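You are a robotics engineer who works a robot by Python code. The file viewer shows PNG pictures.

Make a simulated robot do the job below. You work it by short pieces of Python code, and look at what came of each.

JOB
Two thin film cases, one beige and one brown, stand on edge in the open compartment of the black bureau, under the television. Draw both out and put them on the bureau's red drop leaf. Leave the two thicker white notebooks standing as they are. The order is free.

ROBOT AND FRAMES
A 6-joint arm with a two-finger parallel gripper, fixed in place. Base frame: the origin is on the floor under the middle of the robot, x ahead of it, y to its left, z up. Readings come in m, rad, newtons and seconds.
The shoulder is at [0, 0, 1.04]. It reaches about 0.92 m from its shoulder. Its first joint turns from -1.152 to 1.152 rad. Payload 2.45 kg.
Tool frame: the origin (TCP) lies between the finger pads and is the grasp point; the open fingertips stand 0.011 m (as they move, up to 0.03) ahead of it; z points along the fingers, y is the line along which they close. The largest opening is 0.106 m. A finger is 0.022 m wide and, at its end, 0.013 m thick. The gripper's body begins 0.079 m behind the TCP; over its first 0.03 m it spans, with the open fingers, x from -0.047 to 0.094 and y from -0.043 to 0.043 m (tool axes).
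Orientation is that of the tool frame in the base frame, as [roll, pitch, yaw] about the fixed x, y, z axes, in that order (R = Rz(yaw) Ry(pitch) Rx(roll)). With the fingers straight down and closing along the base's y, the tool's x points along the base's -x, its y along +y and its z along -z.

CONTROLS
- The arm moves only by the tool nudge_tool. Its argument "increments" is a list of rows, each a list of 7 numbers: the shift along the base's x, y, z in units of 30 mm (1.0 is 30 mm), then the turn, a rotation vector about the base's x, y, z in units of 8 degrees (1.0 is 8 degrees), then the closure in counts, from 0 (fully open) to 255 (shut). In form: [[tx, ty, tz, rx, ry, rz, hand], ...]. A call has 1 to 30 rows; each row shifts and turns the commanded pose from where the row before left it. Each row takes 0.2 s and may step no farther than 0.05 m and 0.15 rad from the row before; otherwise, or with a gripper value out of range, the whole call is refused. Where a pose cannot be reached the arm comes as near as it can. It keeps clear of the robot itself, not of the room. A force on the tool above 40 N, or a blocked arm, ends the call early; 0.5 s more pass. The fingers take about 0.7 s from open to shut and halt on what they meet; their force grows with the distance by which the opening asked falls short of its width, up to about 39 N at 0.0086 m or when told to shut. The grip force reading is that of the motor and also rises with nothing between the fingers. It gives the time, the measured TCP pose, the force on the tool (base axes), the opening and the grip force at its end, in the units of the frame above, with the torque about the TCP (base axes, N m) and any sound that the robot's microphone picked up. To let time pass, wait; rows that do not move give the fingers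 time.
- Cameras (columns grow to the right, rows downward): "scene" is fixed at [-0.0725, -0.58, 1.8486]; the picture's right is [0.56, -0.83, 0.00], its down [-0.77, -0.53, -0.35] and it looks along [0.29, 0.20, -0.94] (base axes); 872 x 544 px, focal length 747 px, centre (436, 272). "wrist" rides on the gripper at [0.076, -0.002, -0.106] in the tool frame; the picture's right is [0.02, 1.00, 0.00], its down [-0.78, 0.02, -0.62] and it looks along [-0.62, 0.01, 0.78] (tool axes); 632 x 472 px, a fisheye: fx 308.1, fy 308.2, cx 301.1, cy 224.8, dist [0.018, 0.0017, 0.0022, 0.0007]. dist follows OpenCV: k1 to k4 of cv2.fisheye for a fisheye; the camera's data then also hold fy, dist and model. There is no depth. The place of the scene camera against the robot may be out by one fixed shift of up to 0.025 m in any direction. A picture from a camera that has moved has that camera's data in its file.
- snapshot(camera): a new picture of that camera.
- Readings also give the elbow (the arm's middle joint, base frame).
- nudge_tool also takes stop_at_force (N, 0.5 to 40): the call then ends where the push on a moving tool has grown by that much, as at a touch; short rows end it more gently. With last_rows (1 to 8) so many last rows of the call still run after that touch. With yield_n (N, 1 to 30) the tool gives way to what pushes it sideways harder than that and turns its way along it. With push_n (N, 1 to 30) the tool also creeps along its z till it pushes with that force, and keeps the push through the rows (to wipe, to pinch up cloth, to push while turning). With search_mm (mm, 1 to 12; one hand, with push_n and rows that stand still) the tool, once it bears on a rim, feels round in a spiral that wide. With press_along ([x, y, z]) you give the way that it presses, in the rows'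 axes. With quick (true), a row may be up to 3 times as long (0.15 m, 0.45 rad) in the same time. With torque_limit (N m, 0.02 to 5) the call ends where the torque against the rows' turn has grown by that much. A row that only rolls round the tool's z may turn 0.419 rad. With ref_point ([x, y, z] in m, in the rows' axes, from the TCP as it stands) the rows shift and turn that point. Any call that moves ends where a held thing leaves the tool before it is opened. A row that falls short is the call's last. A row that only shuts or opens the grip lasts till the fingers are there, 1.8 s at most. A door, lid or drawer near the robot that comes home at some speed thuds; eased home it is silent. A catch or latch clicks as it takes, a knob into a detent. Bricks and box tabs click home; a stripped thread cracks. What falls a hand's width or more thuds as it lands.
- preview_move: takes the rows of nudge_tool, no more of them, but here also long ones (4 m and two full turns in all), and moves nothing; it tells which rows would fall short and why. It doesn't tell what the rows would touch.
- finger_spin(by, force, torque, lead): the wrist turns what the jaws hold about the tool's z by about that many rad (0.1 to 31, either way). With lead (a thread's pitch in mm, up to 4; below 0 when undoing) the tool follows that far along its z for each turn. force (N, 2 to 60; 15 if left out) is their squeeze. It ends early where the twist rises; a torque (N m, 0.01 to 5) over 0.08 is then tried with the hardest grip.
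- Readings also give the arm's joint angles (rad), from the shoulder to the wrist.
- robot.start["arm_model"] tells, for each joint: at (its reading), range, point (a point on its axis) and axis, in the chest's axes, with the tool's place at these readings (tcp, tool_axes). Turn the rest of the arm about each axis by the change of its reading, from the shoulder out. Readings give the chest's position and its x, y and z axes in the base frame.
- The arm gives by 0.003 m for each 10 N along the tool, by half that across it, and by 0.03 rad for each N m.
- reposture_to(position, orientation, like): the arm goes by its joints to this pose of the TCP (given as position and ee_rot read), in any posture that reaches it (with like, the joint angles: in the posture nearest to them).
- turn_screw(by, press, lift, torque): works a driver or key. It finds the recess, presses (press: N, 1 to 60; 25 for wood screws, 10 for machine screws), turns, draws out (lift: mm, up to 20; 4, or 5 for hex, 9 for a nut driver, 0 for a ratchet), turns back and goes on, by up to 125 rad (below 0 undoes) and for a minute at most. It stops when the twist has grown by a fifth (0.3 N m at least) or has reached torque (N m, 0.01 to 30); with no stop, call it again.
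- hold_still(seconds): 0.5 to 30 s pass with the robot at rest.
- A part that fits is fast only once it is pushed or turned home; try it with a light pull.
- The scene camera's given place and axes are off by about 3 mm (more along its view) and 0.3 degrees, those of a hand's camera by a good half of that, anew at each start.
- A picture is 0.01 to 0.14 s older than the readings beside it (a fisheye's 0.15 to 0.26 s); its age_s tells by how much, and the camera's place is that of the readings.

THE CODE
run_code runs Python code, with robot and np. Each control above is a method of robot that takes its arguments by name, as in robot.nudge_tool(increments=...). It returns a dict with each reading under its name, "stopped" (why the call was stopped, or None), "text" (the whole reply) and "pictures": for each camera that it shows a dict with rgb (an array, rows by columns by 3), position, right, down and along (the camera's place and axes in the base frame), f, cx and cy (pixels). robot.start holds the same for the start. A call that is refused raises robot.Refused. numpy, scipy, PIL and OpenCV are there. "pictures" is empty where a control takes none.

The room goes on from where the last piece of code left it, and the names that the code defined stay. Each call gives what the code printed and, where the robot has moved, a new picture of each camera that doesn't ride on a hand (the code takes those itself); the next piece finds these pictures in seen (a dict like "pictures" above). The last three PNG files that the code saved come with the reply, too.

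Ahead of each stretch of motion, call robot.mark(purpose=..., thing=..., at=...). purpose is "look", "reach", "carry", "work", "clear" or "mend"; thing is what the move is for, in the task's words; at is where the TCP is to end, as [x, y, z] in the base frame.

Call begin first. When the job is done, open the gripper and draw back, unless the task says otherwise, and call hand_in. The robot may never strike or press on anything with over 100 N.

Request:
begin()

```text
The code runs in /workdir/runs/start0.
time: 0.0
position: [0.209, -0.2616, 1.0239]
ee_rot: [3.141, 0.001, 3.14]
contact_force: [-0.2, 0.5, 0.1]
wrist_torque: [-0.03, 0.01, -0.02]
grip_width: 0.1058
grasp_force: 0.1
joint angles: [0.901, -0.113, 0.0, 1.923, 0.0, 1.571, -0.901]
elbow: [-0.0244, 0.0272, 1.3508]
chest position: [0.0002, -0.0004, 1.0399]
chest axes: [[1.0, 0.0, 0.0], [0.0, 1.0, 0.0], [0.0, 0.0, 1.0]]
at 0 s; pictures: scene
```

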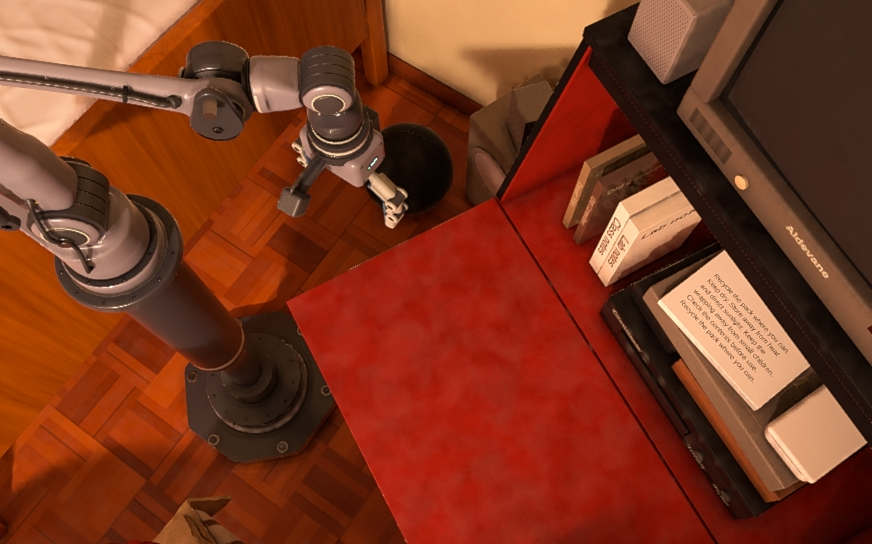

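```python
import numpy as np, cv2
from PIL import Image
print({k:(v if k!='pictures' else None) for k,v in robot.start.items()})
s=robot.snapshot(camera='scene'); w=robot.snapshot(camera='wrist')
S=s['pictures']['scene']; W=w['pictures']['wrist']
print({k:v for k,v in S.items() if k!='rgb'}); print({k:v for k,v in W.items() if k!='rgb'})
Image.fromarray(S['rgb']).crop((480,60,760,340)).resize((1120,1120),Image.LANCZOS).save('s_crop.png')
Image.fromarray(W['rgb']).resize((1264,944),Image.LANCZOS).save('w0.png')
Image.fromarray(S['rgb']).resize((1744,1088),Image.LANCZOS).save('s0.png')
```

```text
{'stopped': None, 'text': 'time: 0.0\nposition: [0.209, -0.2616, 1.0239]\nee_rot: [3.141, 0.001, 3.14]\ncontact_force: [-0.2, 0.5, 0.1]\nwrist_torque: [-0.03, 0.01, -0.02]\ngrip_width: 0.1058\ngrasp_force: 0.1\njoint angles: [0.901, -0.113, 0.0, 1.923, 0.0, 1.571, -0.901]\nelbow: [-0.0244, 0.0272, 1.3508]\nchest position: [0.0002, -0.0004, 1.0399]\nchest axes: [[1.0, 0.0, 0.0], [0.0, 1.0, 0.0], [0.0, 0.0, 1.0]]', 'time': 0.0, 'position': [0.209, -0.2616, 1.0239], 'ee_rot': [3.141, 0.001, 3.14], 'contact_force': [-0.2, 0.5, 0.1], 'wrist_torque': [-0.03, 0.01, -0.02], 'grip_width': 0.1058, 'grasp_force': 0.1, 'joint angles': [0.901, -0.113, 0.0, 1.923, 0.0, 1.571, -0.901], 'elbow': [-0.0244, 0.0272, 1.3508], 'chest position': [0.0002, -0.0004, 1.0399], 'chest axes': [[1.0, 0.0, 0.0], [0.0, 1.0, 0.0], [0.0, 0.0, 1.0]], 'pictures': None, 'arm_model': {'at': [0.89989, -0.11432, 0.0, 1.92335, 0.0, 1.5708, -0.89989], 'range': [[-1.11701, 1.11701], [-0.90757, 1.46608], [0.0, 0.0], [0.48869, 2.9147], [-2.86234, 2.86234], [-2.00713, 2.00713], [-3.00197, 3.00197]], 'point': [[0.0, 0.0, -0.115], [0.0, 0.0, 0.0], [-0.0066, 0.0084, 0.093], [-0.0221, 0.0279, 0.31], [0.1459, -0.1838, 0.2105], [0.2081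, -0.2622, 0.2105], [0.2081, -0.2622, 0.1465]], 'axis': [[0.0, 0.0, -1.0], [0.0, 0.0, 0.0], [0.0, 0.0, 0.0], [0.0, 0.0, 0.0], [0.6216, -0.7833, 0.0], [0.7833, 0.6216, -0.0001], [0.0, -0.0001, -1.0]], 'slides': [False, False, False, False, False, False, False], 'tcp': [0.2081, -0.2622, -0.0155], 'tool_axes': [[-1.0, 0.0, 0.0], [0.0, 1.0, -0.0001], [0.0, -0.0001, -1.0]]}}
{'position': array([-0.0725, -0.58  ,  1.8486]), 'right': array([ 0.5629, -0.8265,  0.    ]), 'down': array([-0.7734, -0.5267, -0.3526]), 'along': array([ 0.2915,  0.1985, -0.9358]), 'f': 747.3, 'cx': 436.0, 'cy': 272.0, 'age_s': 0.111}
{'position': array([ 0.1302, -0.2626,  1.1304]), 'right': array([-0.021 ,  0.9998, -0.    ]), 'down': array([0.7834, 0.0164, 0.6213]), 'along': array([ 0.6212,  0.013 , -0.7836]), 'f': 308.1, 'cx': 301.1, 'cy': 224.8, 'fy': 308.2, 'dist': array([0.018 , 0.0017, 0.0022, 0.0007]), 'model': 'fisheye', 'age_s': 0.231}
at 0 s; pictures: s_crop.png, w0.png, s0.png
```

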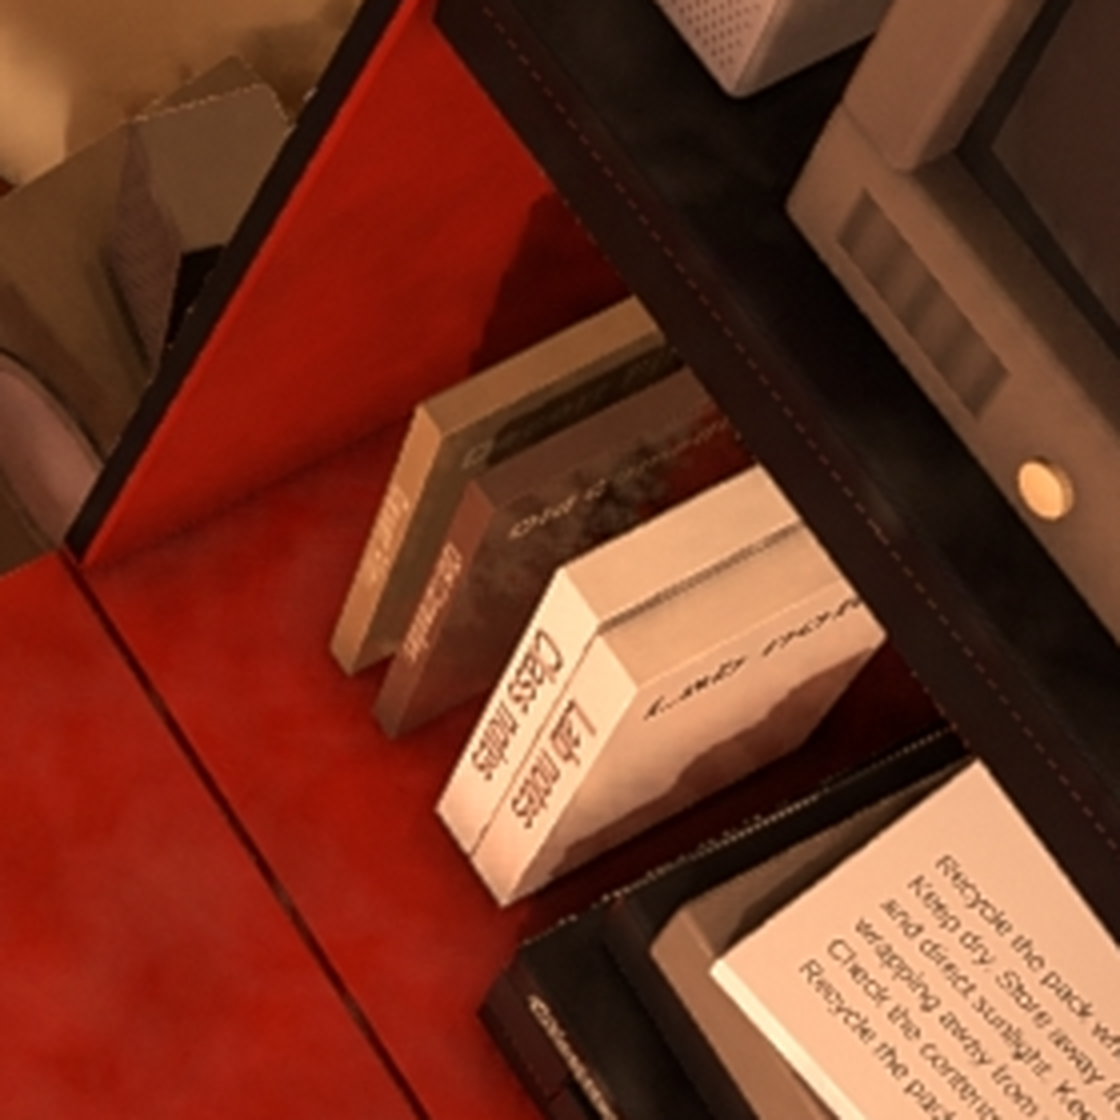

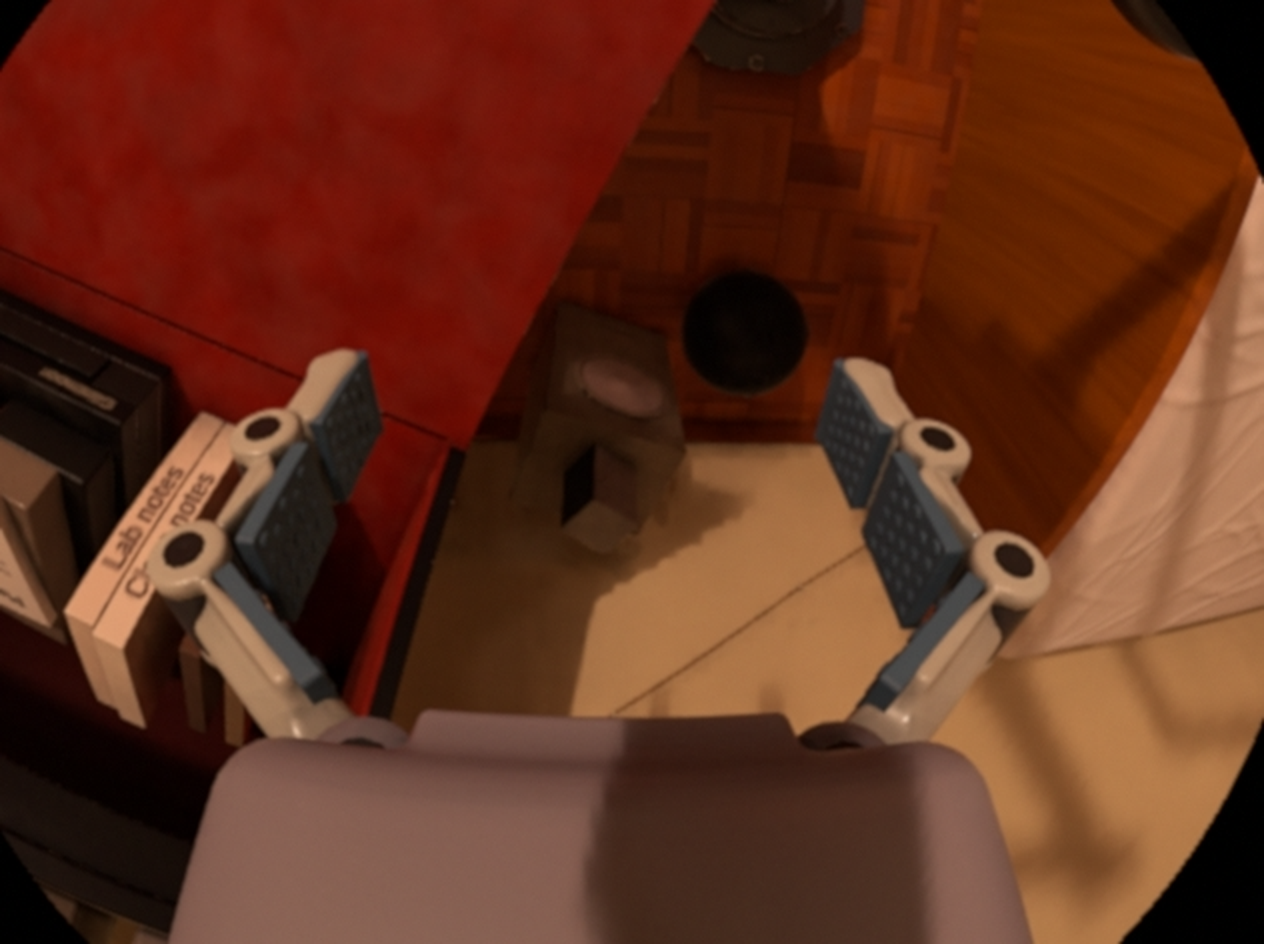

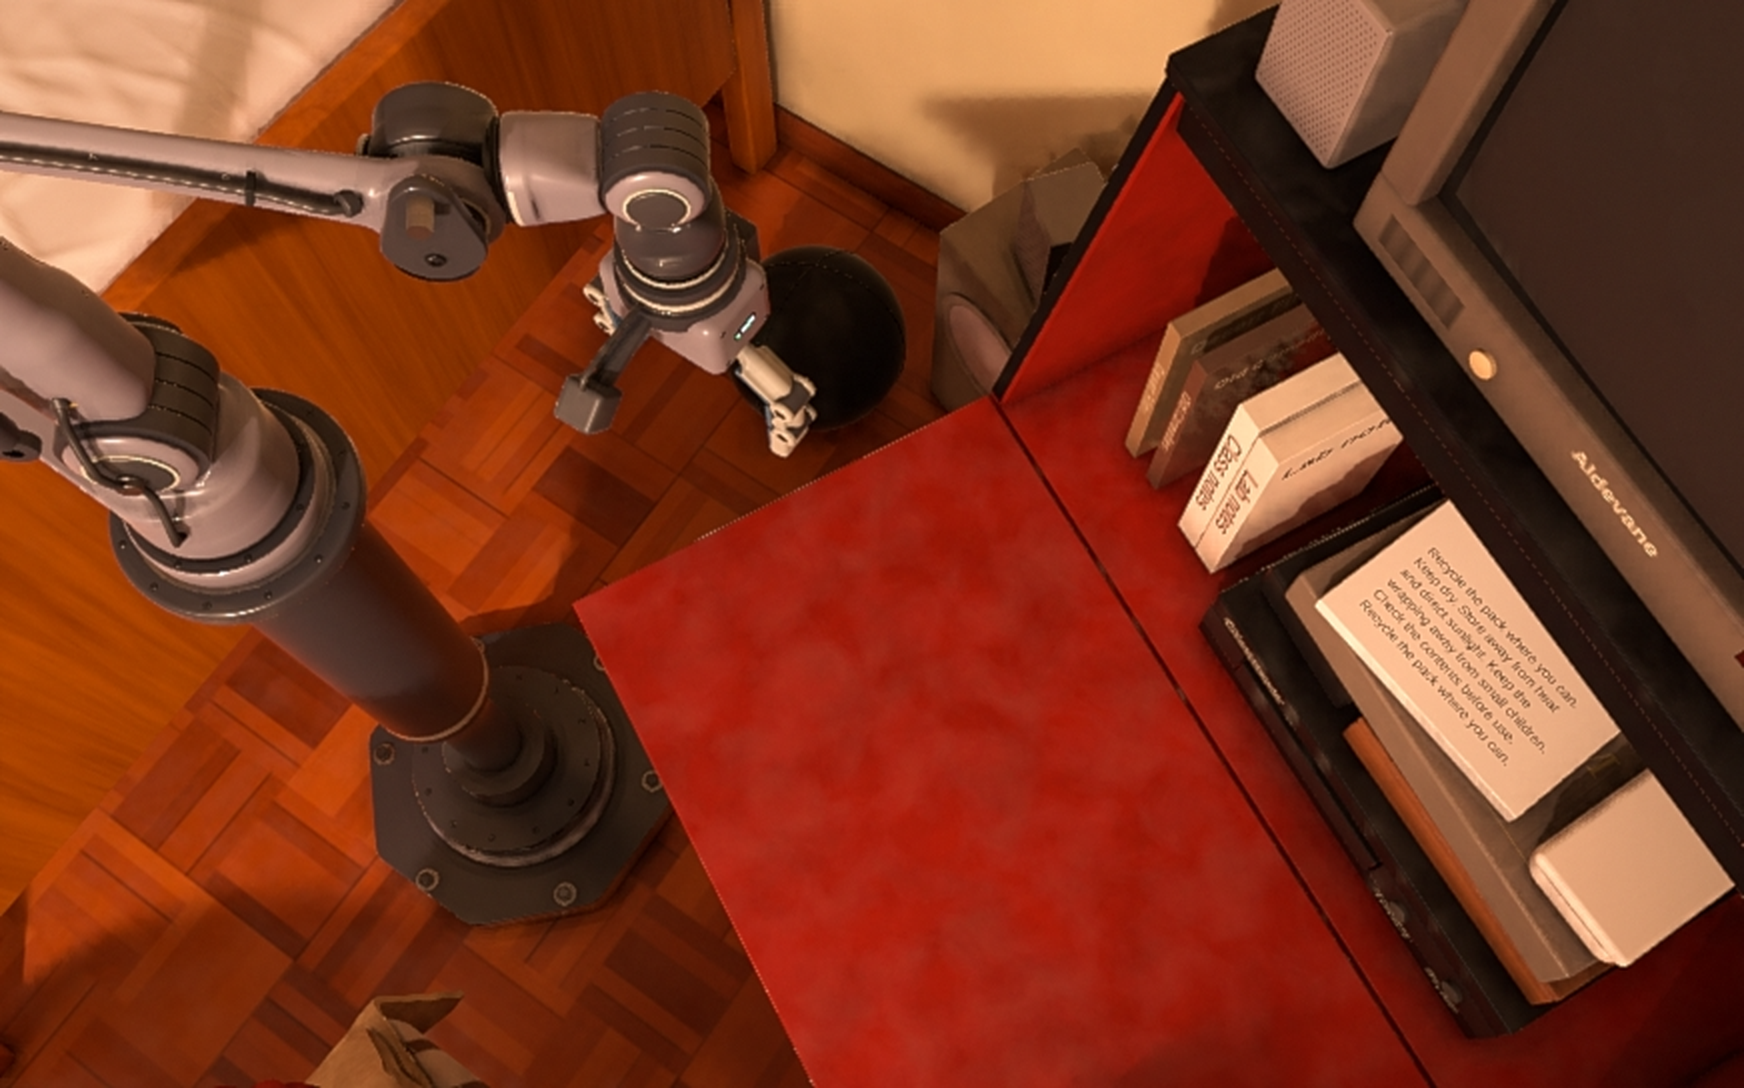

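```python
def ray(P,u,v):
    if P.get('model')=='fisheye':
        K=np.array([[P['f'],0,P['cx']],[0,P['fy'],P['cy']],[0,0,1.]])
        x=(u-P['cx'])/P['f']; y=(v-P['cy'])/P['fy']; td=np.hypot(x,y); k=P['dist']; t=td
        for _ in range(20):
            t=td/(1+k[0]*t**2+k[1]*t**4+k[2]*t**6+k[3]*t**8)
        d=np.array([x/td*np.sin(t),y/td*np.sin(t),np.cos(t)])
    else:
        d=np.array([(u-P['cx'])/P['f'],(v-P['cy'])/P['f'],1.])
    d=d[0]*np.array(P['right'])+d[1]*np.array(P['down'])+d[2]*np.array(P['along'])
    return np.array(P['position']),d/np.linalg.norm(d)
def proj(P,X):
    X=np.atleast_2d(X)-np.array(P['position'])
    c=np.stack([X@P['right'],X@P['down'],X@P['along']],1)
    if P.get('model')=='fisheye':
        r=np.hypot(c[:,0],c[:,1]); t=np.arctan2(r,c[:,2]); k=P['dist']
        td=t*(1+k[0]*t**2+k[1]*t**4+k[2]*t**6+k[3]*t**8)
        return np.stack([P['cx']+P['f']*td*c[:,0]/r,P['cy']+P['fy']*td*c[:,1]/r],1)
    return np.stack([P['cx']+P['f']*c[:,0]/c[:,2],P['cy']+P['f']*c[:,1]/c[:,2]],1)
def tri(*rs):
    A=np.zeros((3,3));b=np.zeros(3)
    for o,d in rs:
        M=np.eye(3)-np.outer(d,d);A+=M;b+=M@o
    X=np.linalg.solve(A,b)
    return X,[np.linalg.norm(np.cross(X-o,d)) for o,d in rs]
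def onz(P,u,v,z):
    o,d=ray(P,u,v);return o+d*(z-o[2])/d[2]
np.set_printoptions(precision=4,suppress=True)
def h(u,v): return ((u+.5)/2-.5,(v+.5)/2-.5)
def c4(u,v): return (480+(u+.5)/4-.5,60+(v+.5)/4-.5)
pairs={'leafcorner':(c4(62,548),h(466,447)),'lab bot':(c4(505,905),h(203,412)),'lab top':(c4(638,688),h(66,610)),'class top':(c4(562,568),h(122,650)),
'player top corner':(h(1218,597),h(120,420))}
for k,(a,b) in pairs.items(): print(k,tri(ray(S,*a),ray(W,*b)))
im=Image.fromarray(W['rgb']).crop((0,170,260,430)).resize((1040,1040),Image.LANCZOS)
a=np.array(im).astype(float); a=255*(a/255)**0.6; Image.fromarray(a.astype('uint8')).save('w_crop.png')
```

```text
leafcorner (array([ 0.4207, -0.3588,  0.7682]), [np.float64(0.003896166409034217), np.float64(0.0038961664090343437)])
lab bot (array([ 0.3845, -0.5802,  0.775 ]), [np.float64(0.004314345131438997), np.float64(0.004314345131439076)])
lab top (array([ 0.3845, -0.5795,  0.9792]), [np.float64(0.004047069615297275), np.float64(0.0040470696152975615)])
class top (array([ 0.4048, -0.5393,  0.9862]), [np.float64(0.00335862835811571), np.float64(0.003358628358115614)])
player top corner (array([ 0.3379, -0.5927,  0.8506]), [np.float64(0.004584111478996038), np.float64(0.004584111478996052)])
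at 0 s; pictures: w_crop.png
```

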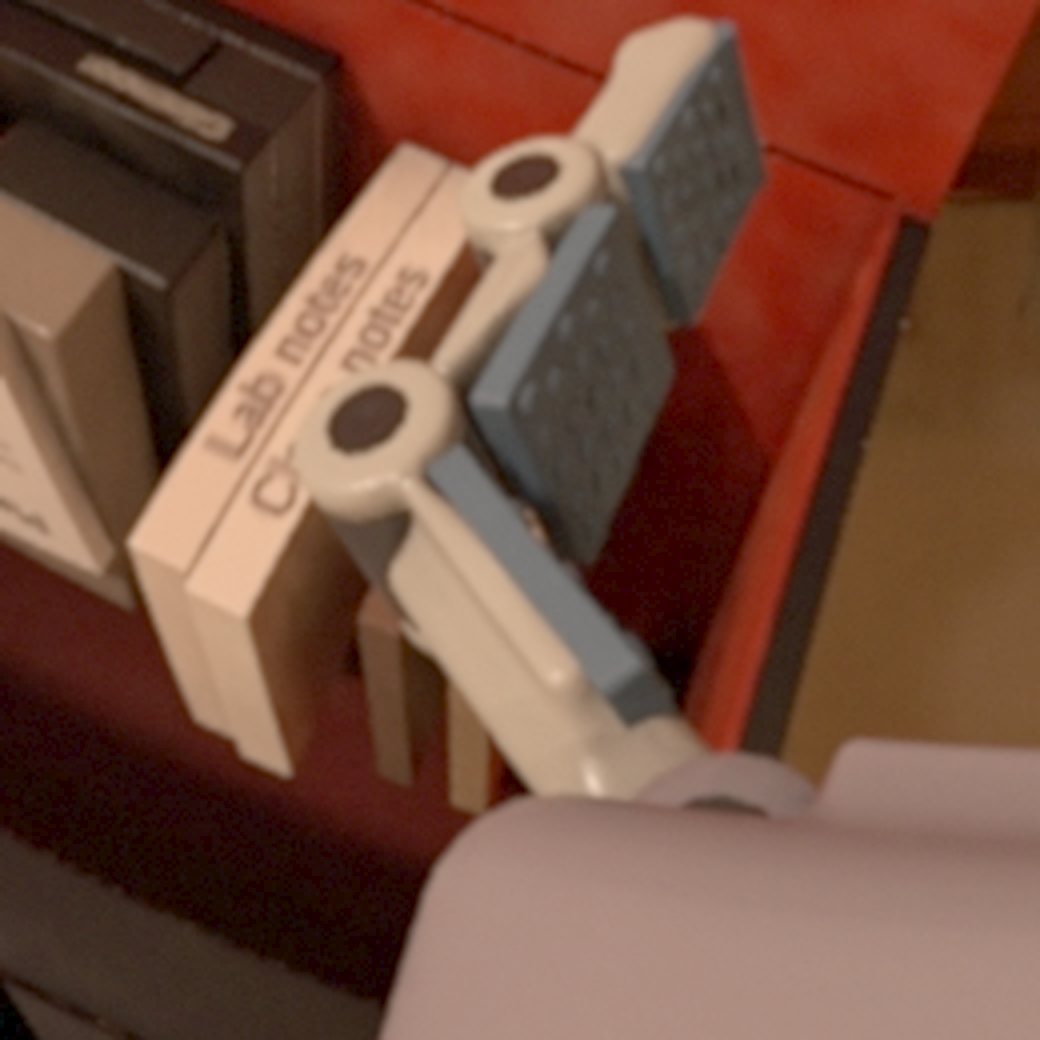

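```python
z0=0.772
pts={'leaf hinge L':c4(62,548),'hinge far':h(1432,1086),'leaf front L':h(574,604),'leaf front far':h(812,1086),
'wall inner front':c4(85,568),'wall inner back':c4(400,420),
'beige bl':c4(329,652),'beige br':c4(349,676),'brown bl':c4(372,716),'brown br':c4(392,740),'class bl':c4(435,812),'lab br':c4(505,905),'lab back':c4(800,745)}
G={k:onz(S,*v,z0) for k,v in pts.items()}
for k,v in G.items(): print(k,v)
e=G['hinge far']-G['leaf hinge L']; e/=np.linalg.norm(e); print(e,np.degrees(np.arctan2(e[1],e[0])))
f=G['leaf hinge L']-G['leaf front L']; print(np.linalg.norm(f)); f/=np.linalg.norm(f); print(f,np.degrees(np.arctan2(f[1],f[0])))
f2=G['leaf front far']-G['leaf front L']; print(np.degrees(np.arctan2(f2[1],f2[0])))
def vert(P,uv,xy):
    o,d=ray(P,*uv); t=(np.array(xy[:2])-o[:2])@d[:2]/(d[:2]@d[:2]); X=o+t*d; return X, np.linalg.norm(X[:2]-xy[:2])
for k,uv,b in [('beige tl',c4(417,405),'beige bl'),('beige tr',c4(441,435),'beige br'),('brown tl',c4(469,482),'brown bl'),('brown tr',c4(493,510),'brown br'),('class',c4(562,568),'class bl'),('lab',c4(638,688),'lab br')]:
    print(k,vert(S,uv,G[b]))
def c5(u,v): return ((u+.5)/4-.5,170+(v+.5)/4-.5)
print('brown tr',tri(ray(S,*c4(493,510)),ray(W,*c5(362,622))))
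print('brown tl',tri(ray(S,*c4(469,482)),ray(W,*c5(398,630))))
```

```text
leaf hinge L [ 0.4227 -0.3573  0.772 ]
hinge far [ 0.1522 -0.8854  0.772 ]
leaf front L [ 0.0956 -0.1917  0.772 ]
leaf front far [-0.0841 -0.5384  0.772 ]
wall inner front [ 0.4204 -0.3697  0.772 ]
wall inner back [ 0.5488 -0.4397  0.772 ]
beige bl [ 0.4436 -0.469   0.772 ]
beige br [ 0.4391 -0.4808  0.772 ]
brown bl [ 0.4294 -0.497   0.772 ]
brown br [ 0.425  -0.5087  0.772 ]
class bl [ 0.4083 -0.5377  0.772 ]
lab br [ 0.3903 -0.579   0.772 ]
lab back [ 0.5128 -0.6412  0.772 ]
[-0.4558 -0.8901  0.    ] -117.11322960004554
0.36661296071516486
[ 0.8922 -0.4517  0.    ] -26.85369195106939
-117.40086180847588
beige tl (array([ 0.4432, -0.4672,  0.969 ]), np.float64(0.00183001058147344))
beige tr (array([ 0.4388, -0.4793,  0.9675]), np.float64(0.001540981785718468))
brown tl (array([ 0.4292, -0.4957,  0.9668]), np.float64(0.001346821824332564))
brown tr (array([ 0.4249, -0.5074,  0.9665]), np.float64(0.0013059912110237179))
class (array([ 0.4083, -0.5375,  0.9858]), np.float64(0.00021213048380883822))
lab (array([ 0.3903, -0.5778,  0.9761]), np.float64(0.0012304941130909866))
brown tr (array([ 0.4201, -0.5093,  0.9699]), [np.float64(0.0029157483523117203), np.float64(0.002915748352311638)])
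brown tl (array([ 0.4249, -0.498 ,  0.9684]), [np.float64(0.003595302841332398), np.float64(0.0035953028413323097)])
at 0 s; pictures: none, as the robot has not moved
```

```python
from scipy.spatial.transform import Rotation as Rot, Slerp
yaw0=np.radians(-27.1)
A=np.array([np.cos(yaw0),np.sin(yaw0),0]);B=np.array([-np.sin(yaw0),np.cos(yaw0),0]);Z=np.array([0,0,1.])
O=np.array([0.4227,-0.3573,0])
MB=np.stack([A,B,Z],1)
toB=lambda X:(np.array(X)-O)@MB
frB=lambda x:O+np.array(x)@MB.T
def onplane(P,uv,n,p):
    o,d=ray(P,*uv); return o+d*((p-o)@n)/(d@n)
for k,v in G.items(): print(k,toB(v))
for k,uv,b in [('wall top inner',h(1180,95),-0.014),('under top',h(1177,128),-0.014),('top corner',h(1170,57),0.003),('tv bottom corner',h(1355,222),-0.15)]:
    print(k,toB(onplane(S,uv,B,frB([0,b,0]))))
print('player',toB(onz(S,*h(1200,628),z0)),toB([0.3379,-0.5927,0.8506]))
# finger geometry
Rt=Rot.from_euler('xyz',w['ee_rot']).as_matrix(); pt=np.array(w['position'])
toT=lambda X:(X-pt)@Rt
print('cam in tool',toT(W['position']))
for k,uv in {'tip near':c5(728,25),'tip far':c5(765,180),'base near':c5(640,175),'base far':c5(692,320)}.items():
    print(k,toT(onplane(W,uv,Rt[:,1],pt-0.053*Rt[:,1])))
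for k,uv in {'tip near':h(838,362),'tip far':h(817,438),'base near':h(888,436),'base far':h(857,506)}.items():
    print('R',k,toT(onplane(W,uv,Rt[:,1],pt+0.053*Rt[:,1])))
for k,uv in {'tip in':c5(728,22),'tip out':c5(680,17),'out2':c5(625,42),'out3':c5(580,135),'kn1':c5(525,177),'kn1 out':c5(463,205),'kn2':c5(367,418),'kn2 out':c5(297,440),'pad2 a':c5(615,210),'pad2 b':c5(505,405),'root':h(365,742)}.items():
    print(k,toT(onplane(W,uv,Rt[:,0],pt+0.012*Rt[:,0])))
Image.fromarray(S['rgb']).crop((260,90,440,250)).resize((1080,960),Image.LANCZOS).save('g.png')
Image.fromarray(W['rgb']).crop((380,160,560,400)).resize((900,1200),Image.LANCZOS).save('g2.png')
```

```text
leaf hinge L [-0.    -0.     0.772]
hinge far [-0.0002 -0.5934  0.772 ]
leaf front L [-0.3667 -0.0016  0.772 ]
leaf front far [-0.3687 -0.3921  0.772 ]
wall inner front [ 0.0035 -0.0121  0.772 ]
wall inner back [ 0.1498 -0.0159  0.772 ]
beige bl [ 0.0695 -0.0899  0.772 ]
beige br [ 0.0709 -0.1025  0.772 ]
brown bl [ 0.0696 -0.1213  0.772 ]
brown br [ 0.071  -0.1337  0.772 ]
class bl [ 0.0694 -0.1671  0.772 ]
lab br [ 0.0722 -0.2121  0.772 ]
lab back [ 0.2096 -0.2117  0.772 ]
wall top inner [ 0.0943 -0.014   1.1059]
under top [ 0.1004 -0.014   1.0697]
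top corner [0.0947 0.003  1.1217]
tv bottom corner [ 0.1136 -0.15    1.1394]
player [ 0.0396 -0.2451  0.772 ] [ 0.0317 -0.2482  0.8506]
Traceback (most recent call last):
  File "code4", line 16, in <module>
    Rt=Rot.from_euler('xyz',w['ee_rot']).as_matrix(); pt=np.array(w['position'])
                            ~^^^^^^^^^^
KeyError: 'ee_rot'
at 0 s; pictures: none, as the robot has not moved
```

```python
st=robot.start
Rt=Rot.from_euler('xyz',st['ee_rot']).as_matrix(); pt=np.array(st['position'])
toT=lambda X:(X-pt)@Rt
print('cam in tool',toT(W['position']))
for k,uv in {'tip near':c5(728,25),'tip far':c5(765,180),'base near':c5(640,175),'base far':c5(692,320)}.items():
    print(k,toT(onplane(W,uv,Rt[:,1],pt-0.053*Rt[:,1])))
for k,uv in {'tip near':h(838,362),'tip far':h(817,438),'base near':h(888,436),'base far':h(857,506)}.items():
    print('R',k,toT(onplane(W,uv,Rt[:,1],pt+0.053*Rt[:,1])))
for k,uv in {'tip in':c5(728,22),'tip out':c5(680,17),'out2':c5(625,42),'out3':c5(580,135),'kn1':c5(525,177),'kn1 out':c5(463,205),'kn2':c5(367,418),'kn2 out':c5(297,440),'pad2 a':c5(615,210),'pad2 b':c5(505,405),'root':h(365,742)}.items():
    print(k,toT(onplane(W,uv,Rt[:,0],pt+0.012*Rt[:,0])))
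Image.fromarray(S['rgb']).crop((260,90,440,250)).resize((1080,960),Image.LANCZOS).save('g.png')
Image.fromarray(W['rgb']).crop((380,160,560,400)).resize((900,1200),Image.LANCZOS).save('g2.png')
```

```text
cam in tool [ 0.0787 -0.0011 -0.1066]
tip near [ 0.0141 -0.053   0.0087]
tip far [-0.0081 -0.053   0.0096]
base near [ 0.0137 -0.053  -0.019 ]
base far [-0.0061 -0.053  -0.0177]
R tip near [0.0143 0.053  0.0081]
R tip far [-0.0073  0.053   0.0084]
R base near [ 0.0162  0.053  -0.0218]
R base far [-0.0032  0.053  -0.02  ]
tip in [ 0.012  -0.0549  0.0131]
tip out [ 0.012  -0.0616  0.0146]
out2 [ 0.012  -0.0666  0.009 ]
out3 [ 0.012  -0.0641 -0.0099]
kn1 [ 0.012  -0.0673 -0.0172]
kn1 out [ 0.012  -0.0725 -0.0219]
kn2 [ 0.012  -0.068  -0.0502]
kn2 out [ 0.012  -0.074  -0.0534]
pad2 a [ 0.012  -0.0549 -0.0223]
pad2 b [ 0.012  -0.0552 -0.0475]
root [ 0.012  -0.0274 -0.078 ]
at 0 s; pictures: g.png, g2.png
```

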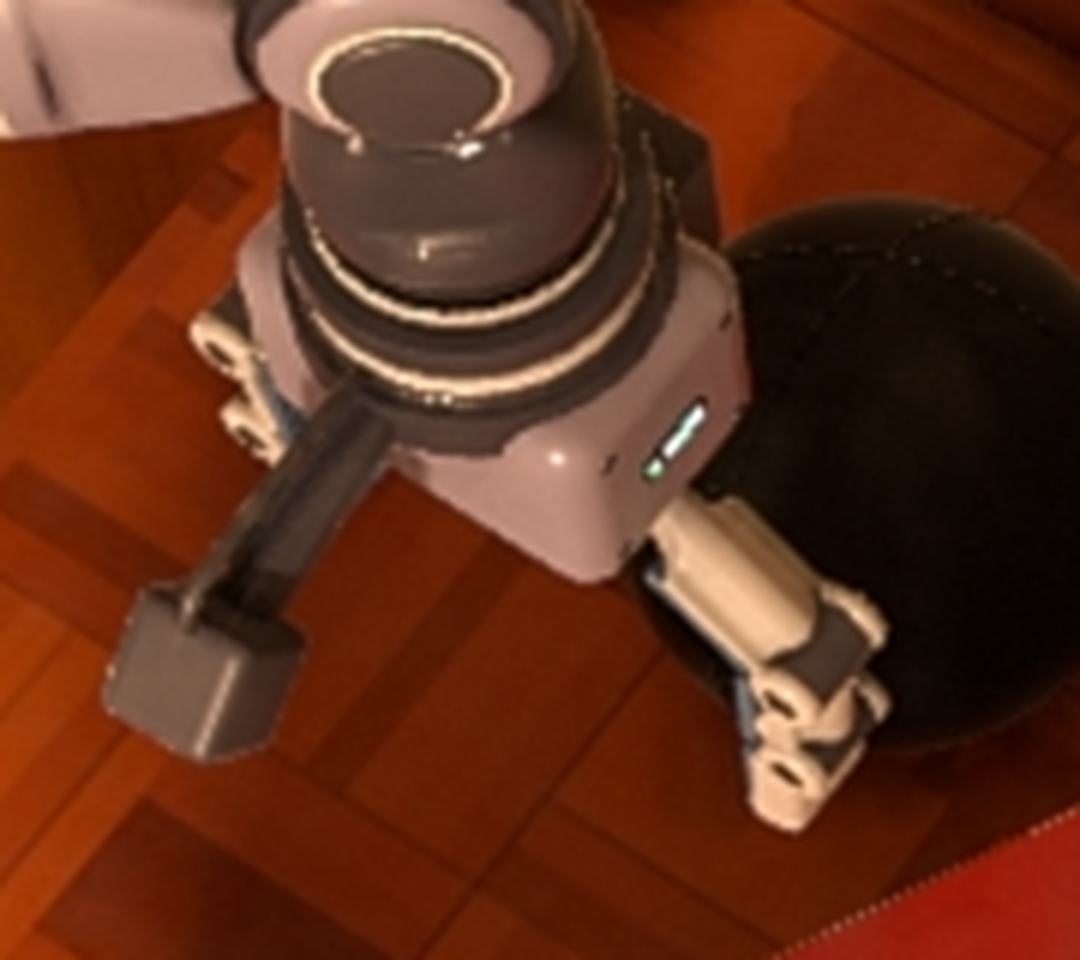

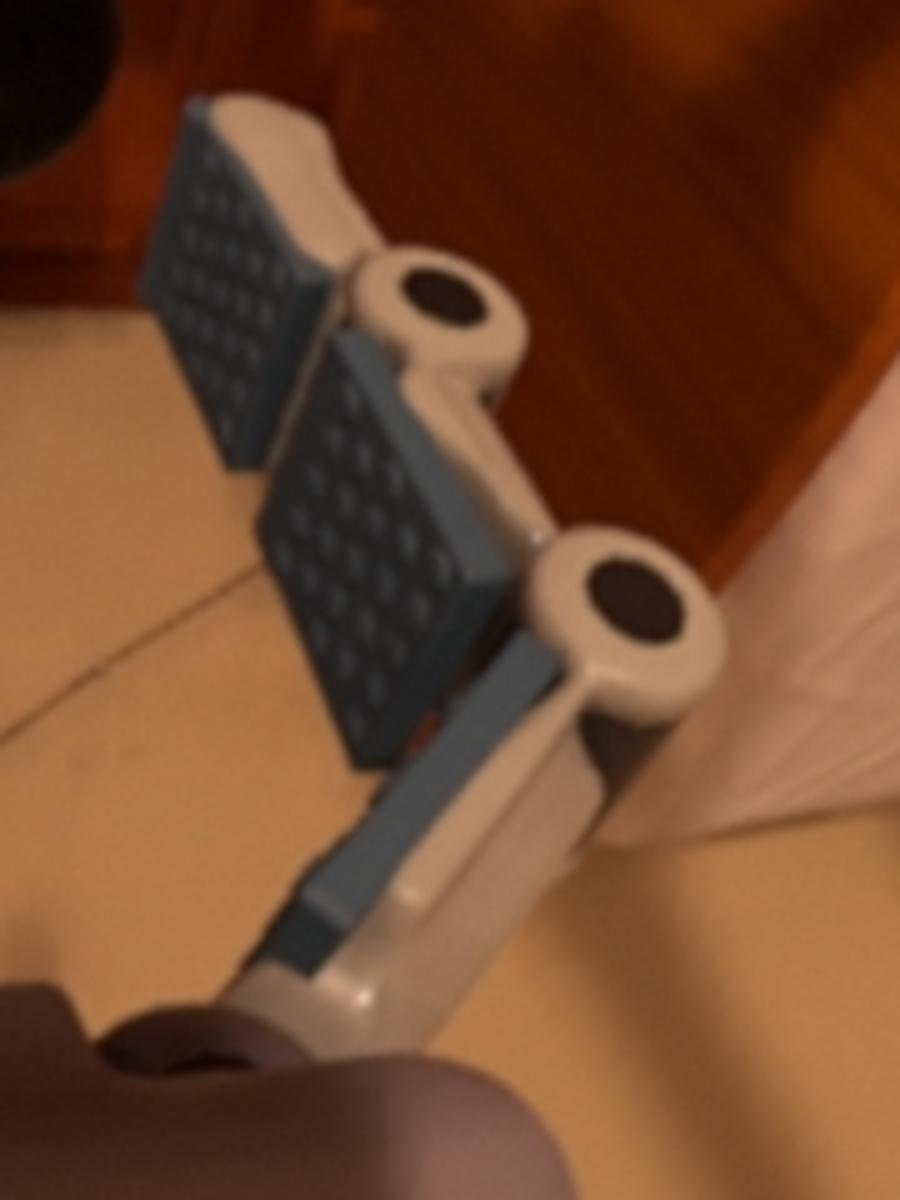

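```python
from scipy.interpolate import PchipInterpolator
from scipy.spatial.transform import RotationSpline
def Rv(ax,deg): return Rot.from_rotvec(np.array(ax)*np.radians(deg)).as_matrix()
def pose(r): return np.array(r['position']),Rot.from_euler('xyz',r['ee_rot']).as_matrix()
def ik(p,R):
    wc=p-0.226*R[:,2]; az=np.arctan2(wc[1],wc[0]); r=np.hypot(*wc[:2])-0.1; z=wc[2]-1.04
    d=np.hypot(r,z); L1,L2=0.312,0.288; th=np.arctan2(r,z)
    q2=th-np.arccos(np.clip((L1**2+d*d-L2**2)/(2*L1*d),-1,1)); q4=th+np.arccos(np.clip((L2**2+d*d-L1**2)/(2*L2*d),-1,1))
    Rl=Rv(Z,-np.degrees(az))@R; t=Rl[:,2]
    q6=np.arccos(t[0]); q5=np.arctan2(t[1],-t[2])
    R2=(Rv([1,0,0],np.degrees(q5))@Rv([0,1,0],np.degrees(q6)+90)).T@Rl
    q7=np.arctan2(R2[1,0],R2[0,0])
    return np.array([-az,q2,q4,q5,q6,q7])
print(ik(*pose(st)))
GAM=25
def toolR(Rc,g=GAM):   # Rc columns: depth, left, up of the case
    u,n,v=Rc.T; c,s=np.cos(np.radians(g)),np.sin(np.radians(g))
    return np.stack([-s*u-c*v,n,c*u-s*v],1)
def rows_from(p0,R0,seq):
    rows=[]
    for p,R,hd in seq:
        dp=p-p0; dr=Rot.from_matrix(R@R0.T).as_rotvec()
        assert np.linalg.norm(dp)<0.0495 and np.linalg.norm(dr)<0.149,(len(rows),dp,np.linalg.norm(dr))
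        rows.append([*map(float,dp/0.03),*map(float,np.degrees(dr)/8),float(hd)]); p0,R0=p,R
    return rows
def ease(n,k=0.25):
    t=(np.arange(n)+.5)/n; v=np.minimum(1,np.minimum(t,1-t)/k+0.15); return np.cumsum(v)/v.sum()
def path(wps,n,k=0.25,vl=0.04,vr=0.14):
    P=np.array([w[0] for w in wps]); Rs=Rot.from_matrix(np.array([w[1] for w in wps])); H=np.array([w[2] for w in wps],float)
    d=[max(np.linalg.norm(P[i+1]-P[i])/vl,(Rs[i+1]*Rs[i].inv()).magnitude()/vr,1e-3) for i in range(len(P)-1)]
    t=np.r_[0,np.cumsum(d)];t/=t[-1]; s=np.clip(ease(n,k),0,1)
    rv=(Rs*Rs[0].inv()).as_rotvec()
    Rr=Rot.from_rotvec(PchipInterpolator(t,rv)(s))*Rs[0]
    return list(zip(PchipInterpolator(t,P)(s),Rr.as_matrix(),np.round(np.interp(s,t,H))))
Rg=toolR(MB); zt=Rg[:,2]
spine=frB([0.068,-0.096,0.90])
pre=spine-0.085*zt
p0,R0=pose(st)
mid=0.5*(p0+pre)+np.array([0.01,0,0.01]); Rm=Slerp([0,1],Rot.from_matrix([R0,Rg]))(0.5).as_matrix()
seq=path([(p0,R0,0),(mid,Rm,150),(pre,Rg,205)],12)
for p,R,hd in seq: print(toB(p),ik(p,R),hd)
rows=rows_from(p0,R0,seq)
print(robot.preview_move(increments=rows)['text'])
```

```text
[ 0.8975 -0.1132  1.9258  0.0012  1.5706 -0.8959]
[-0.2255 -0.0143  1.0223] [ 0.908  -0.1047  1.9333  0.0237  1.5418 -0.8933] 10.0
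[-0.2087 -0.0187  1.0188] [ 0.9288 -0.0861  1.9533  0.0707  1.4833 -0.8893] 29.0
[-0.1838 -0.0257  1.0127] [ 0.9583 -0.0544  1.9952  0.144   1.3961 -0.8864] 59.0
[-0.1592 -0.0332  1.0057] [ 0.9857 -0.0158  2.0519  0.2216  1.3091 -0.8872] 89.0
[-0.1355 -0.0412  0.9981] [ 1.0102  0.0315  2.1222  0.3025  1.2236 -0.8917] 120.0
[-0.1125 -0.0495  0.9899] [ 1.0313  0.09    2.2053  0.3872  1.1394 -0.9   ] 150.0
[-0.0903 -0.0583  0.9809] [ 1.0485  0.1629  2.3009  0.4757  1.056  -0.912 ] 161.0
[-0.0687 -0.0673  0.9708] [ 1.0611  0.253   2.4076  0.5683  0.9726 -0.9279] 172.0
[-0.0478 -0.0767  0.9598] [ 1.0689  0.3604  2.5204  0.666   0.8889 -0.9491] 183.0
[-0.0279 -0.0862  0.9481] [ 1.0721  0.481   2.6311  0.7688  0.806  -0.9773] 194.0
[-0.0151 -0.0928  0.94  ] [ 1.0718  0.5672  2.7004  0.8417  0.751  -1.0016] 201.0
[-0.009  -0.096   0.9359] [ 1.071   0.6105  2.7323  0.879   0.7242 -1.0155] 205.0
every row is in reach
at 0 s; pictures: scene
```

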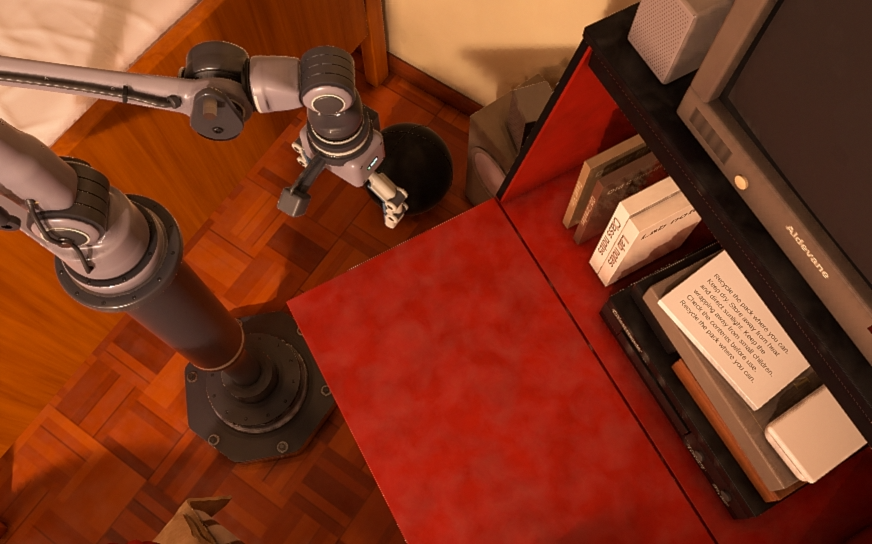

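```python
D,HH,T=0.135,0.19,0.014
def case_tool(ps,Rc,back=0.007):
    R=toolR(Rc); return ps-back*R[:,2],R
def caseR(yaw,roll,tilt=0):
    # yaw about z from the shelf direction, tilt = far edge down, roll = top to the left
    return MB@Rv([0,0,1],yaw)@Rv([0,1,0],tilt)@Rv([1,0,0],-roll)
def corners(ps,Rc,hg):
    return np.array([ps+Rc@np.array([u,n,v]) for u in(0,D) for n in(-T/2,T/2) for v in(-hg,HH-hg)])
def lay_pose(a,bfar,phi,zl,yaw=-90):
    Rc=caseR(yaw,90,phi); hinge=frB([a,bfar,zl])
    return hinge-Rc[:,0]*D-Rc[:,1]*T/2,Rc
for name,b0,bfar in [('beige',-0.096,-0.415),('brown',-0.1275,-0.235)]:
    print(name)
    for lab,(ps,Rc) in {'grasp':(frB([0.07,b0,0.9]),caseR(0,0)),
        'pull1':(frB([0.03,b0+0.005,0.908]),caseR(0,0)),
        'pull2':(frB([-0.02,b0+0.025,0.915]),caseR(-3,0)),
        'out':(frB([-0.08,-0.05,0.925]),caseR(-10,0)),
        'turn':(frB([-0.13,-0.06,0.93]),caseR(-45,20,5)),
        'lay':lay_pose(-0.13,bfar,20,z0)}.items():
        p,R=case_tool(ps,Rc); c=toB(corners(ps,Rc,0.128))
        print(lab,toB(p),ik(p,R),c.min(0),c.max(0))
```

```text
beige
grasp [ 0.0637 -0.096   0.903 ] [ 0.981   0.8081  2.674   0.8065  0.6569 -0.9215] [ 0.07  -0.103  0.772] [ 0.205 -0.089  0.962]
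pull1 [ 0.0237 -0.091   0.911 ] [ 1.0171  0.7298  2.7487  0.8375  0.6834 -0.961 ] [ 0.03  -0.098  0.78 ] [ 0.165 -0.084  0.97 ]
pull2 [-0.0263 -0.0707  0.918 ] [ 1.0147  0.6332  2.8779  0.7894  0.6436 -0.9   ] [-0.0204 -0.0851  0.787 ] [ 0.1152 -0.064   0.977 ]
out [-0.0862 -0.0489  0.928 ] [ 0.9781  0.5257  3.036   0.6081  0.5409 -0.682 ] [-0.0812 -0.0803  0.797 ] [ 0.0542 -0.0431  0.987 ]
turn [-0.1336 -0.055   0.9333] [ 0.5372  0.4374  2.9379 -0.9627  0.9804  0.8036] [-0.1729 -0.1834  0.796 ] [-0.0118 -0.0438  0.9904]
lay [-0.127  -0.2846  0.8269] [ 0.878   1.2483  2.5679 -1.2552  1.6236 -0.1354] [-0.258  -0.4198  0.772 ] [-0.068  -0.2881  0.8313]
brown
grasp [ 0.0637 -0.1275  0.903 ] [ 1.0394  0.8332  2.6315  0.8554  0.7001 -0.9842] [ 0.07   -0.1345  0.772 ] [ 0.205  -0.1205  0.962 ]
pull1 [ 0.0237 -0.1225  0.911 ] [ 1.079   0.754   2.7048  0.8848  0.7304 -1.0232] [ 0.03   -0.1295  0.78  ] [ 0.165  -0.1155  0.97  ]
pull2 [-0.0263 -0.1022  0.918 ] [ 1.0864  0.6526  2.8332  0.8512  0.6961 -0.9788] [-0.0204 -0.1166  0.787 ] [ 0.1152 -0.0955  0.977 ]
out [-0.0862 -0.0489  0.928 ] [ 0.9781  0.5257  3.036   0.6081  0.5409 -0.682 ] [-0.0812 -0.0803  0.797 ] [ 0.0542 -0.0431  0.987 ]
turn [-0.1336 -0.055   0.9333] [ 0.5372  0.4374  2.9379 -0.9627  0.9804  0.8036] [-0.1729 -0.1834  0.796 ] [-0.0118 -0.0438  0.9904]
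lay [-0.127  -0.1046  0.8269] [ 0.547   1.1808  2.7105 -1.2323  1.9375 -0.0271] [-0.258  -0.2398  0.772 ] [-0.068  -0.1081  0.8313]
at 0 s; pictures: none, as the robot has not moved
```

```python
robot.mark(purpose='reach',thing='beige film case',at=[float(x) for x in spine-0.007*zt])
r=robot.nudge_tool(increments=rows); print(r['text'])
cp,cR=seq[-1][0],seq[-1][1]
print(pose(r)[0]-cp,np.degrees(Rot.from_matrix(pose(r)[1]@cR.T).as_rotvec()))
import time; time.sleep(0.4)
W1=robot.snapshot(camera='wrist')['pictures']['wrist']; S1=robot.snapshot(camera='scene')['pictures']['scene']; r1=r
def gam(a,g=0.65): return (255*(np.array(a)/255.)**g).astype('uint8')
Image.fromarray(gam(W1['rgb'])).resize((1264,944),Image.LANCZOS).save('w1.png')
print({k:v for k,v in W1.items() if k!='rgb'})
```

```text
time: 3.2
position: [0.3691, -0.4406, 0.9358]
ee_rot: [-3.139, 1.135, 2.67]
contact_force: [-0.2, 0.7, -0.3]
wrist_torque: [-0.02, 0.03, -0.01]
grip_width: 0.0206
grasp_force: 0.3
joint angles: [1.077, 0.613, 0.0, 2.73, 0.887, 0.728, -1.025]
elbow: [0.0852, -0.1582, 1.295]
joints allow a turn about the tool's z of: [4.014, -1.92]
chest position: [0.0002, -0.0004, 1.0399]
chest axes: [[1.0, 0.0, 0.0], [0.0, 1.0, 0.0], [0.0, 0.0, 1.0]]
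[-0.0018 -0.002  -0.0001] [-0.0698  0.0012 -0.0549]
{'position': array([ 0.2546, -0.384 ,  0.912 ]), 'right': array([ 0.4463,  0.8947, -0.0201]), 'down': array([-0.2019,  0.1225,  0.9717]), 'along': array([ 0.8719, -0.4296,  0.2353]), 'f': 308.1, 'cx': 301.1, 'cy': 224.8, 'fy': 308.2, 'dist': array([0.018 , 0.0017, 0.0022, 0.0007]), 'model': 'fisheye', 'age_s': 0.218}
at 3 s; pictures: scene, w1.png
```

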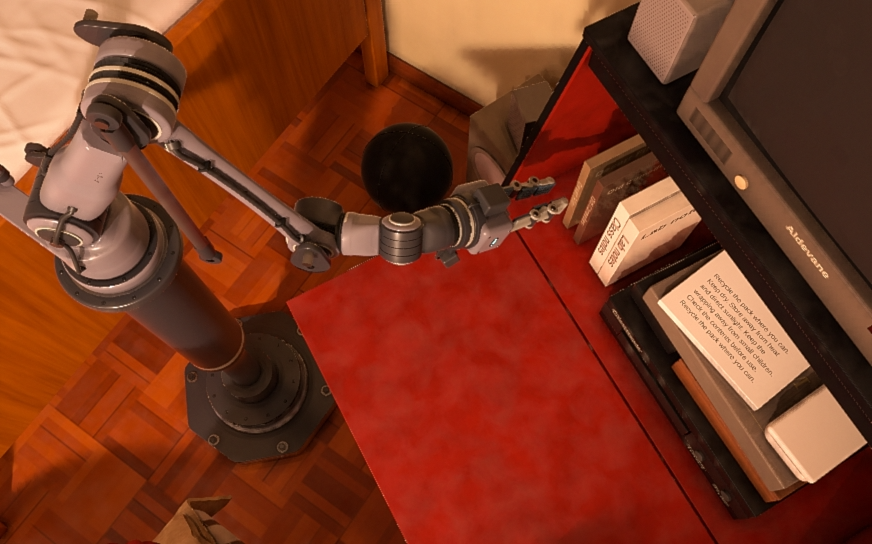

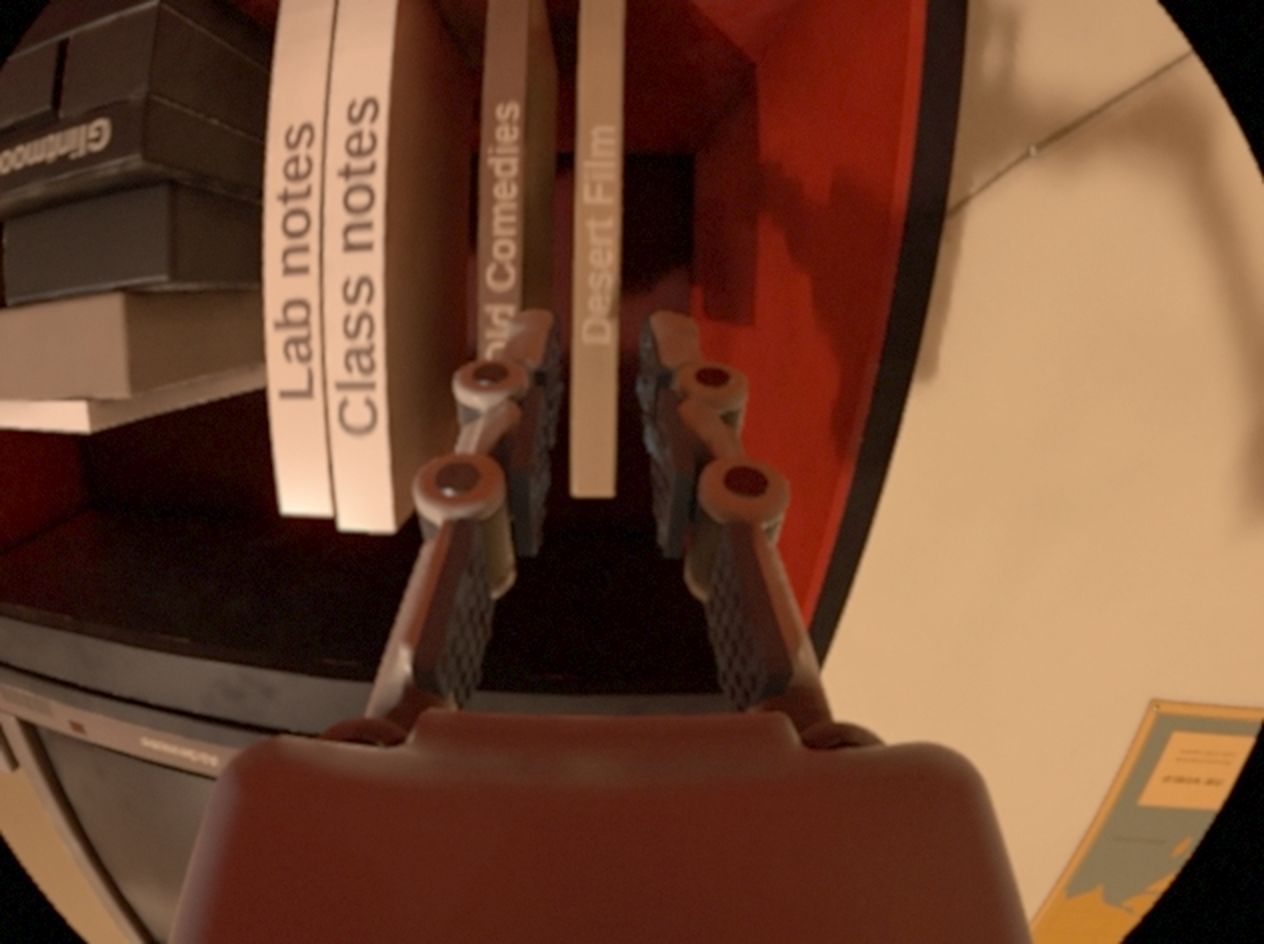

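```python
def crop(P,box,k,name,g=0.65):
    Image.fromarray(gam(P['rgb'],g)).crop(box).resize(((box[2]-box[0])*k,(box[3]-box[1])*k),Image.BICUBIC).save(name)
crop(W1,(200,130,400,290),6,'a.png')
crop(S1,(490,150,610,250),10,'b.png')
from scipy.ndimage import map_coordinates, gaussian_filter1d
def edges(P,v,u0,u1,ch=1,th=3):
    a=P['rgb'][v-2:v+3,u0:u1,ch].astype(float).mean(0); g=np.gradient(a); out=[]
    for i in range(1,len(g)-1):
        if abs(g[i])>th and abs(g[i])>=abs(g[i-1]) and abs(g[i])>abs(g[i+1]):
            d=0.5*(abs(g[i-1])-abs(g[i+1]))/(abs(g[i-1])-2*abs(g[i])+abs(g[i+1])); out.append((round(u0+i+d,2),round(g[i],1)))
    return out
for v in (5,25,45,100,140,190,240):
    es=edges(W1,v,185,325,th=2)
    print(v,[(float(u),float(g),round(float(toB(onplane(W1,(u,v),A,frB([0.068,0,0])))[1]),4)) for u,g in es])
print('class top',[toB(x) if i==0 else x for i,x in enumerate(tri(ray(W1,*h(396,533)),ray(W,*c5(243,615))))])
print('lab top',[toB(x) if i==0 else x for i,x in enumerate(tri(ray(W1,*h(279,514)),ray(W,*c5(130,542))))])
print('class top S',[toB(x) if i==0 else x for i,x in enumerate(tri(ray(W1,*h(396,533)),ray(S,*c4(562,568))))])
print('lab top S',[toB(x) if i==0 else x for i,x in enumerate(tri(ray(W1,*h(279,514)),ray(S,*c4(638,688))))])
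print('beige tl S',[toB(x) if i==0 else x for i,x in enumerate(tri(ray(W1,*h(615,497)),ray(S,*c4(417,405))))])
print('beige tr S',[toB(x) if i==0 else x for i,x in enumerate(tri(ray(W1,*h(571,497)),ray(S,*c4(441,435))))])
print(toB(pose(r1)[0]),toB(W1['position']))
```

```text
5 [(197.38, -35.6, -0.1734), (243.37, 12.2, -0.14), (263.3, -5.5, -0.1261), (268.75, -2.4, -0.1224), (272.26, -4.9, -0.12), (289.68, 21.6, -0.1081), (311.76, -17.7, -0.0931)]
25 [(195.76, -39.9, -0.1733), (242.21, 12.7, -0.1399), (262.82, -7.5, -0.1258), (276.05, -3.3, -0.1168), (289.01, 23.6, -0.1081), (311.12, -20.3, -0.0933)]
45 [(194.12, -40.5, -0.1734), (240.98, 15.3, -0.1401), (262.08, -8.3, -0.1257), (278.11, -3.9, -0.115), (288.37, 22.9, -0.1082), (310.73, -22.0, -0.0933)]
100 [(186.98, 38.7, -0.1768), (191.81, -43.2, -0.1733), (234.04, -2.4, -0.1435), (239.23, 14.4, -0.1399), (247.42, 13.0, -0.1344), (253.45, -2.8, -0.1304), (257.52, -12.4, -0.1276), (260.56, -8.4, -0.1256), (287.04, 24.9, -0.1081), (291.31, 9.5, -0.1053), (294.2, -2.1, -0.1034), (297.71, 2.6, -0.1011), (300.69, -2.7, -0.0992), (309.9, -23.7, -0.0931)]
140 [(191.14, -40.7, -0.1734), (232.98, 3.2, -0.1438), (238.86, 10.9, -0.1398), (242.86, 21.4, -0.1371), (246.01, -12.3, -0.1349), (253.54, 9.8, -0.1299), (256.89, -19.7, -0.1276), (260.02, -10.9, -0.1255), (286.38, 21.5, -0.1081), (293.9, 10.9, -0.1031), (296.79, -4.4, -0.1012), (300.89, -6.1, -0.0985), (302.9, 8.1, -0.0972), (306.29, -15.2, -0.095), (309.03, -17.6, -0.0932)]
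190 [(187.32, 17.0, -0.1771), (192.48, -40.7, -0.1732), (226.04, 22.5, -0.1489), (229.69, -9.9, -0.1463), (235.42, -3.3, -0.1423), (239.71, 5.2, -0.1393), (243.36, -5.8, -0.1368), (261.04, 2.7, -0.1247), (264.04, -7.4, -0.1226), (272.86, 2.7, -0.1167), (281.06, -2.9, -0.1112), (285.34, 23.7, -0.1083), (307.82, -22.6, -0.0932), (317.97, 8.6, -0.0864), (320.96, -4.2, -0.0844)]
240 [(194.96, -49.9, -0.1734), (206.0, 8.0, -0.165), (209.34, -8.3, -0.1624), (217.35, -4.8, -0.1564), (238.5, 2.7, -0.141), (251.7, -8.2, -0.1316), (264.29, 3.2, -0.1227), (274.55, -6.1, -0.1155), (285.04, 28.8, -0.1082), (288.95, -3.9, -0.1055), (306.63, -23.5, -0.0932)]
class top [array([ 0.0527, -0.1686,  0.9885]), [np.float64(0.0010332241905173518), np.float64(0.0010332241905173067)]]
lab top [array([ 0.0526, -0.2128,  0.9835]), [np.float64(0.0001541196092709132), np.float64(0.00015411960927084984)]]
class top S [array([ 0.0651, -0.1706,  0.9938]), [np.float64(0.0012691955226028727), np.float64(0.0012691955226029382)]]
lab top S [array([ 0.0643, -0.2166,  0.9886]), [np.float64(0.0026818250691764715), np.float64(0.0026818250691764954)]]
beige tl S [array([ 0.0643, -0.0923,  0.9775]), [np.float64(0.00047177608987971546), np.float64(0.0004717760898797447)]]
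beige tr S [array([ 0.0648, -0.1066,  0.9782]), [np.float64(0.0013201643871959524), np.float64(0.0013201643871958361)]]
[-0.0098 -0.0986  0.9358] [-0.1375 -0.1003  0.912 ]
at 3 s; pictures: a.png, b.png
```

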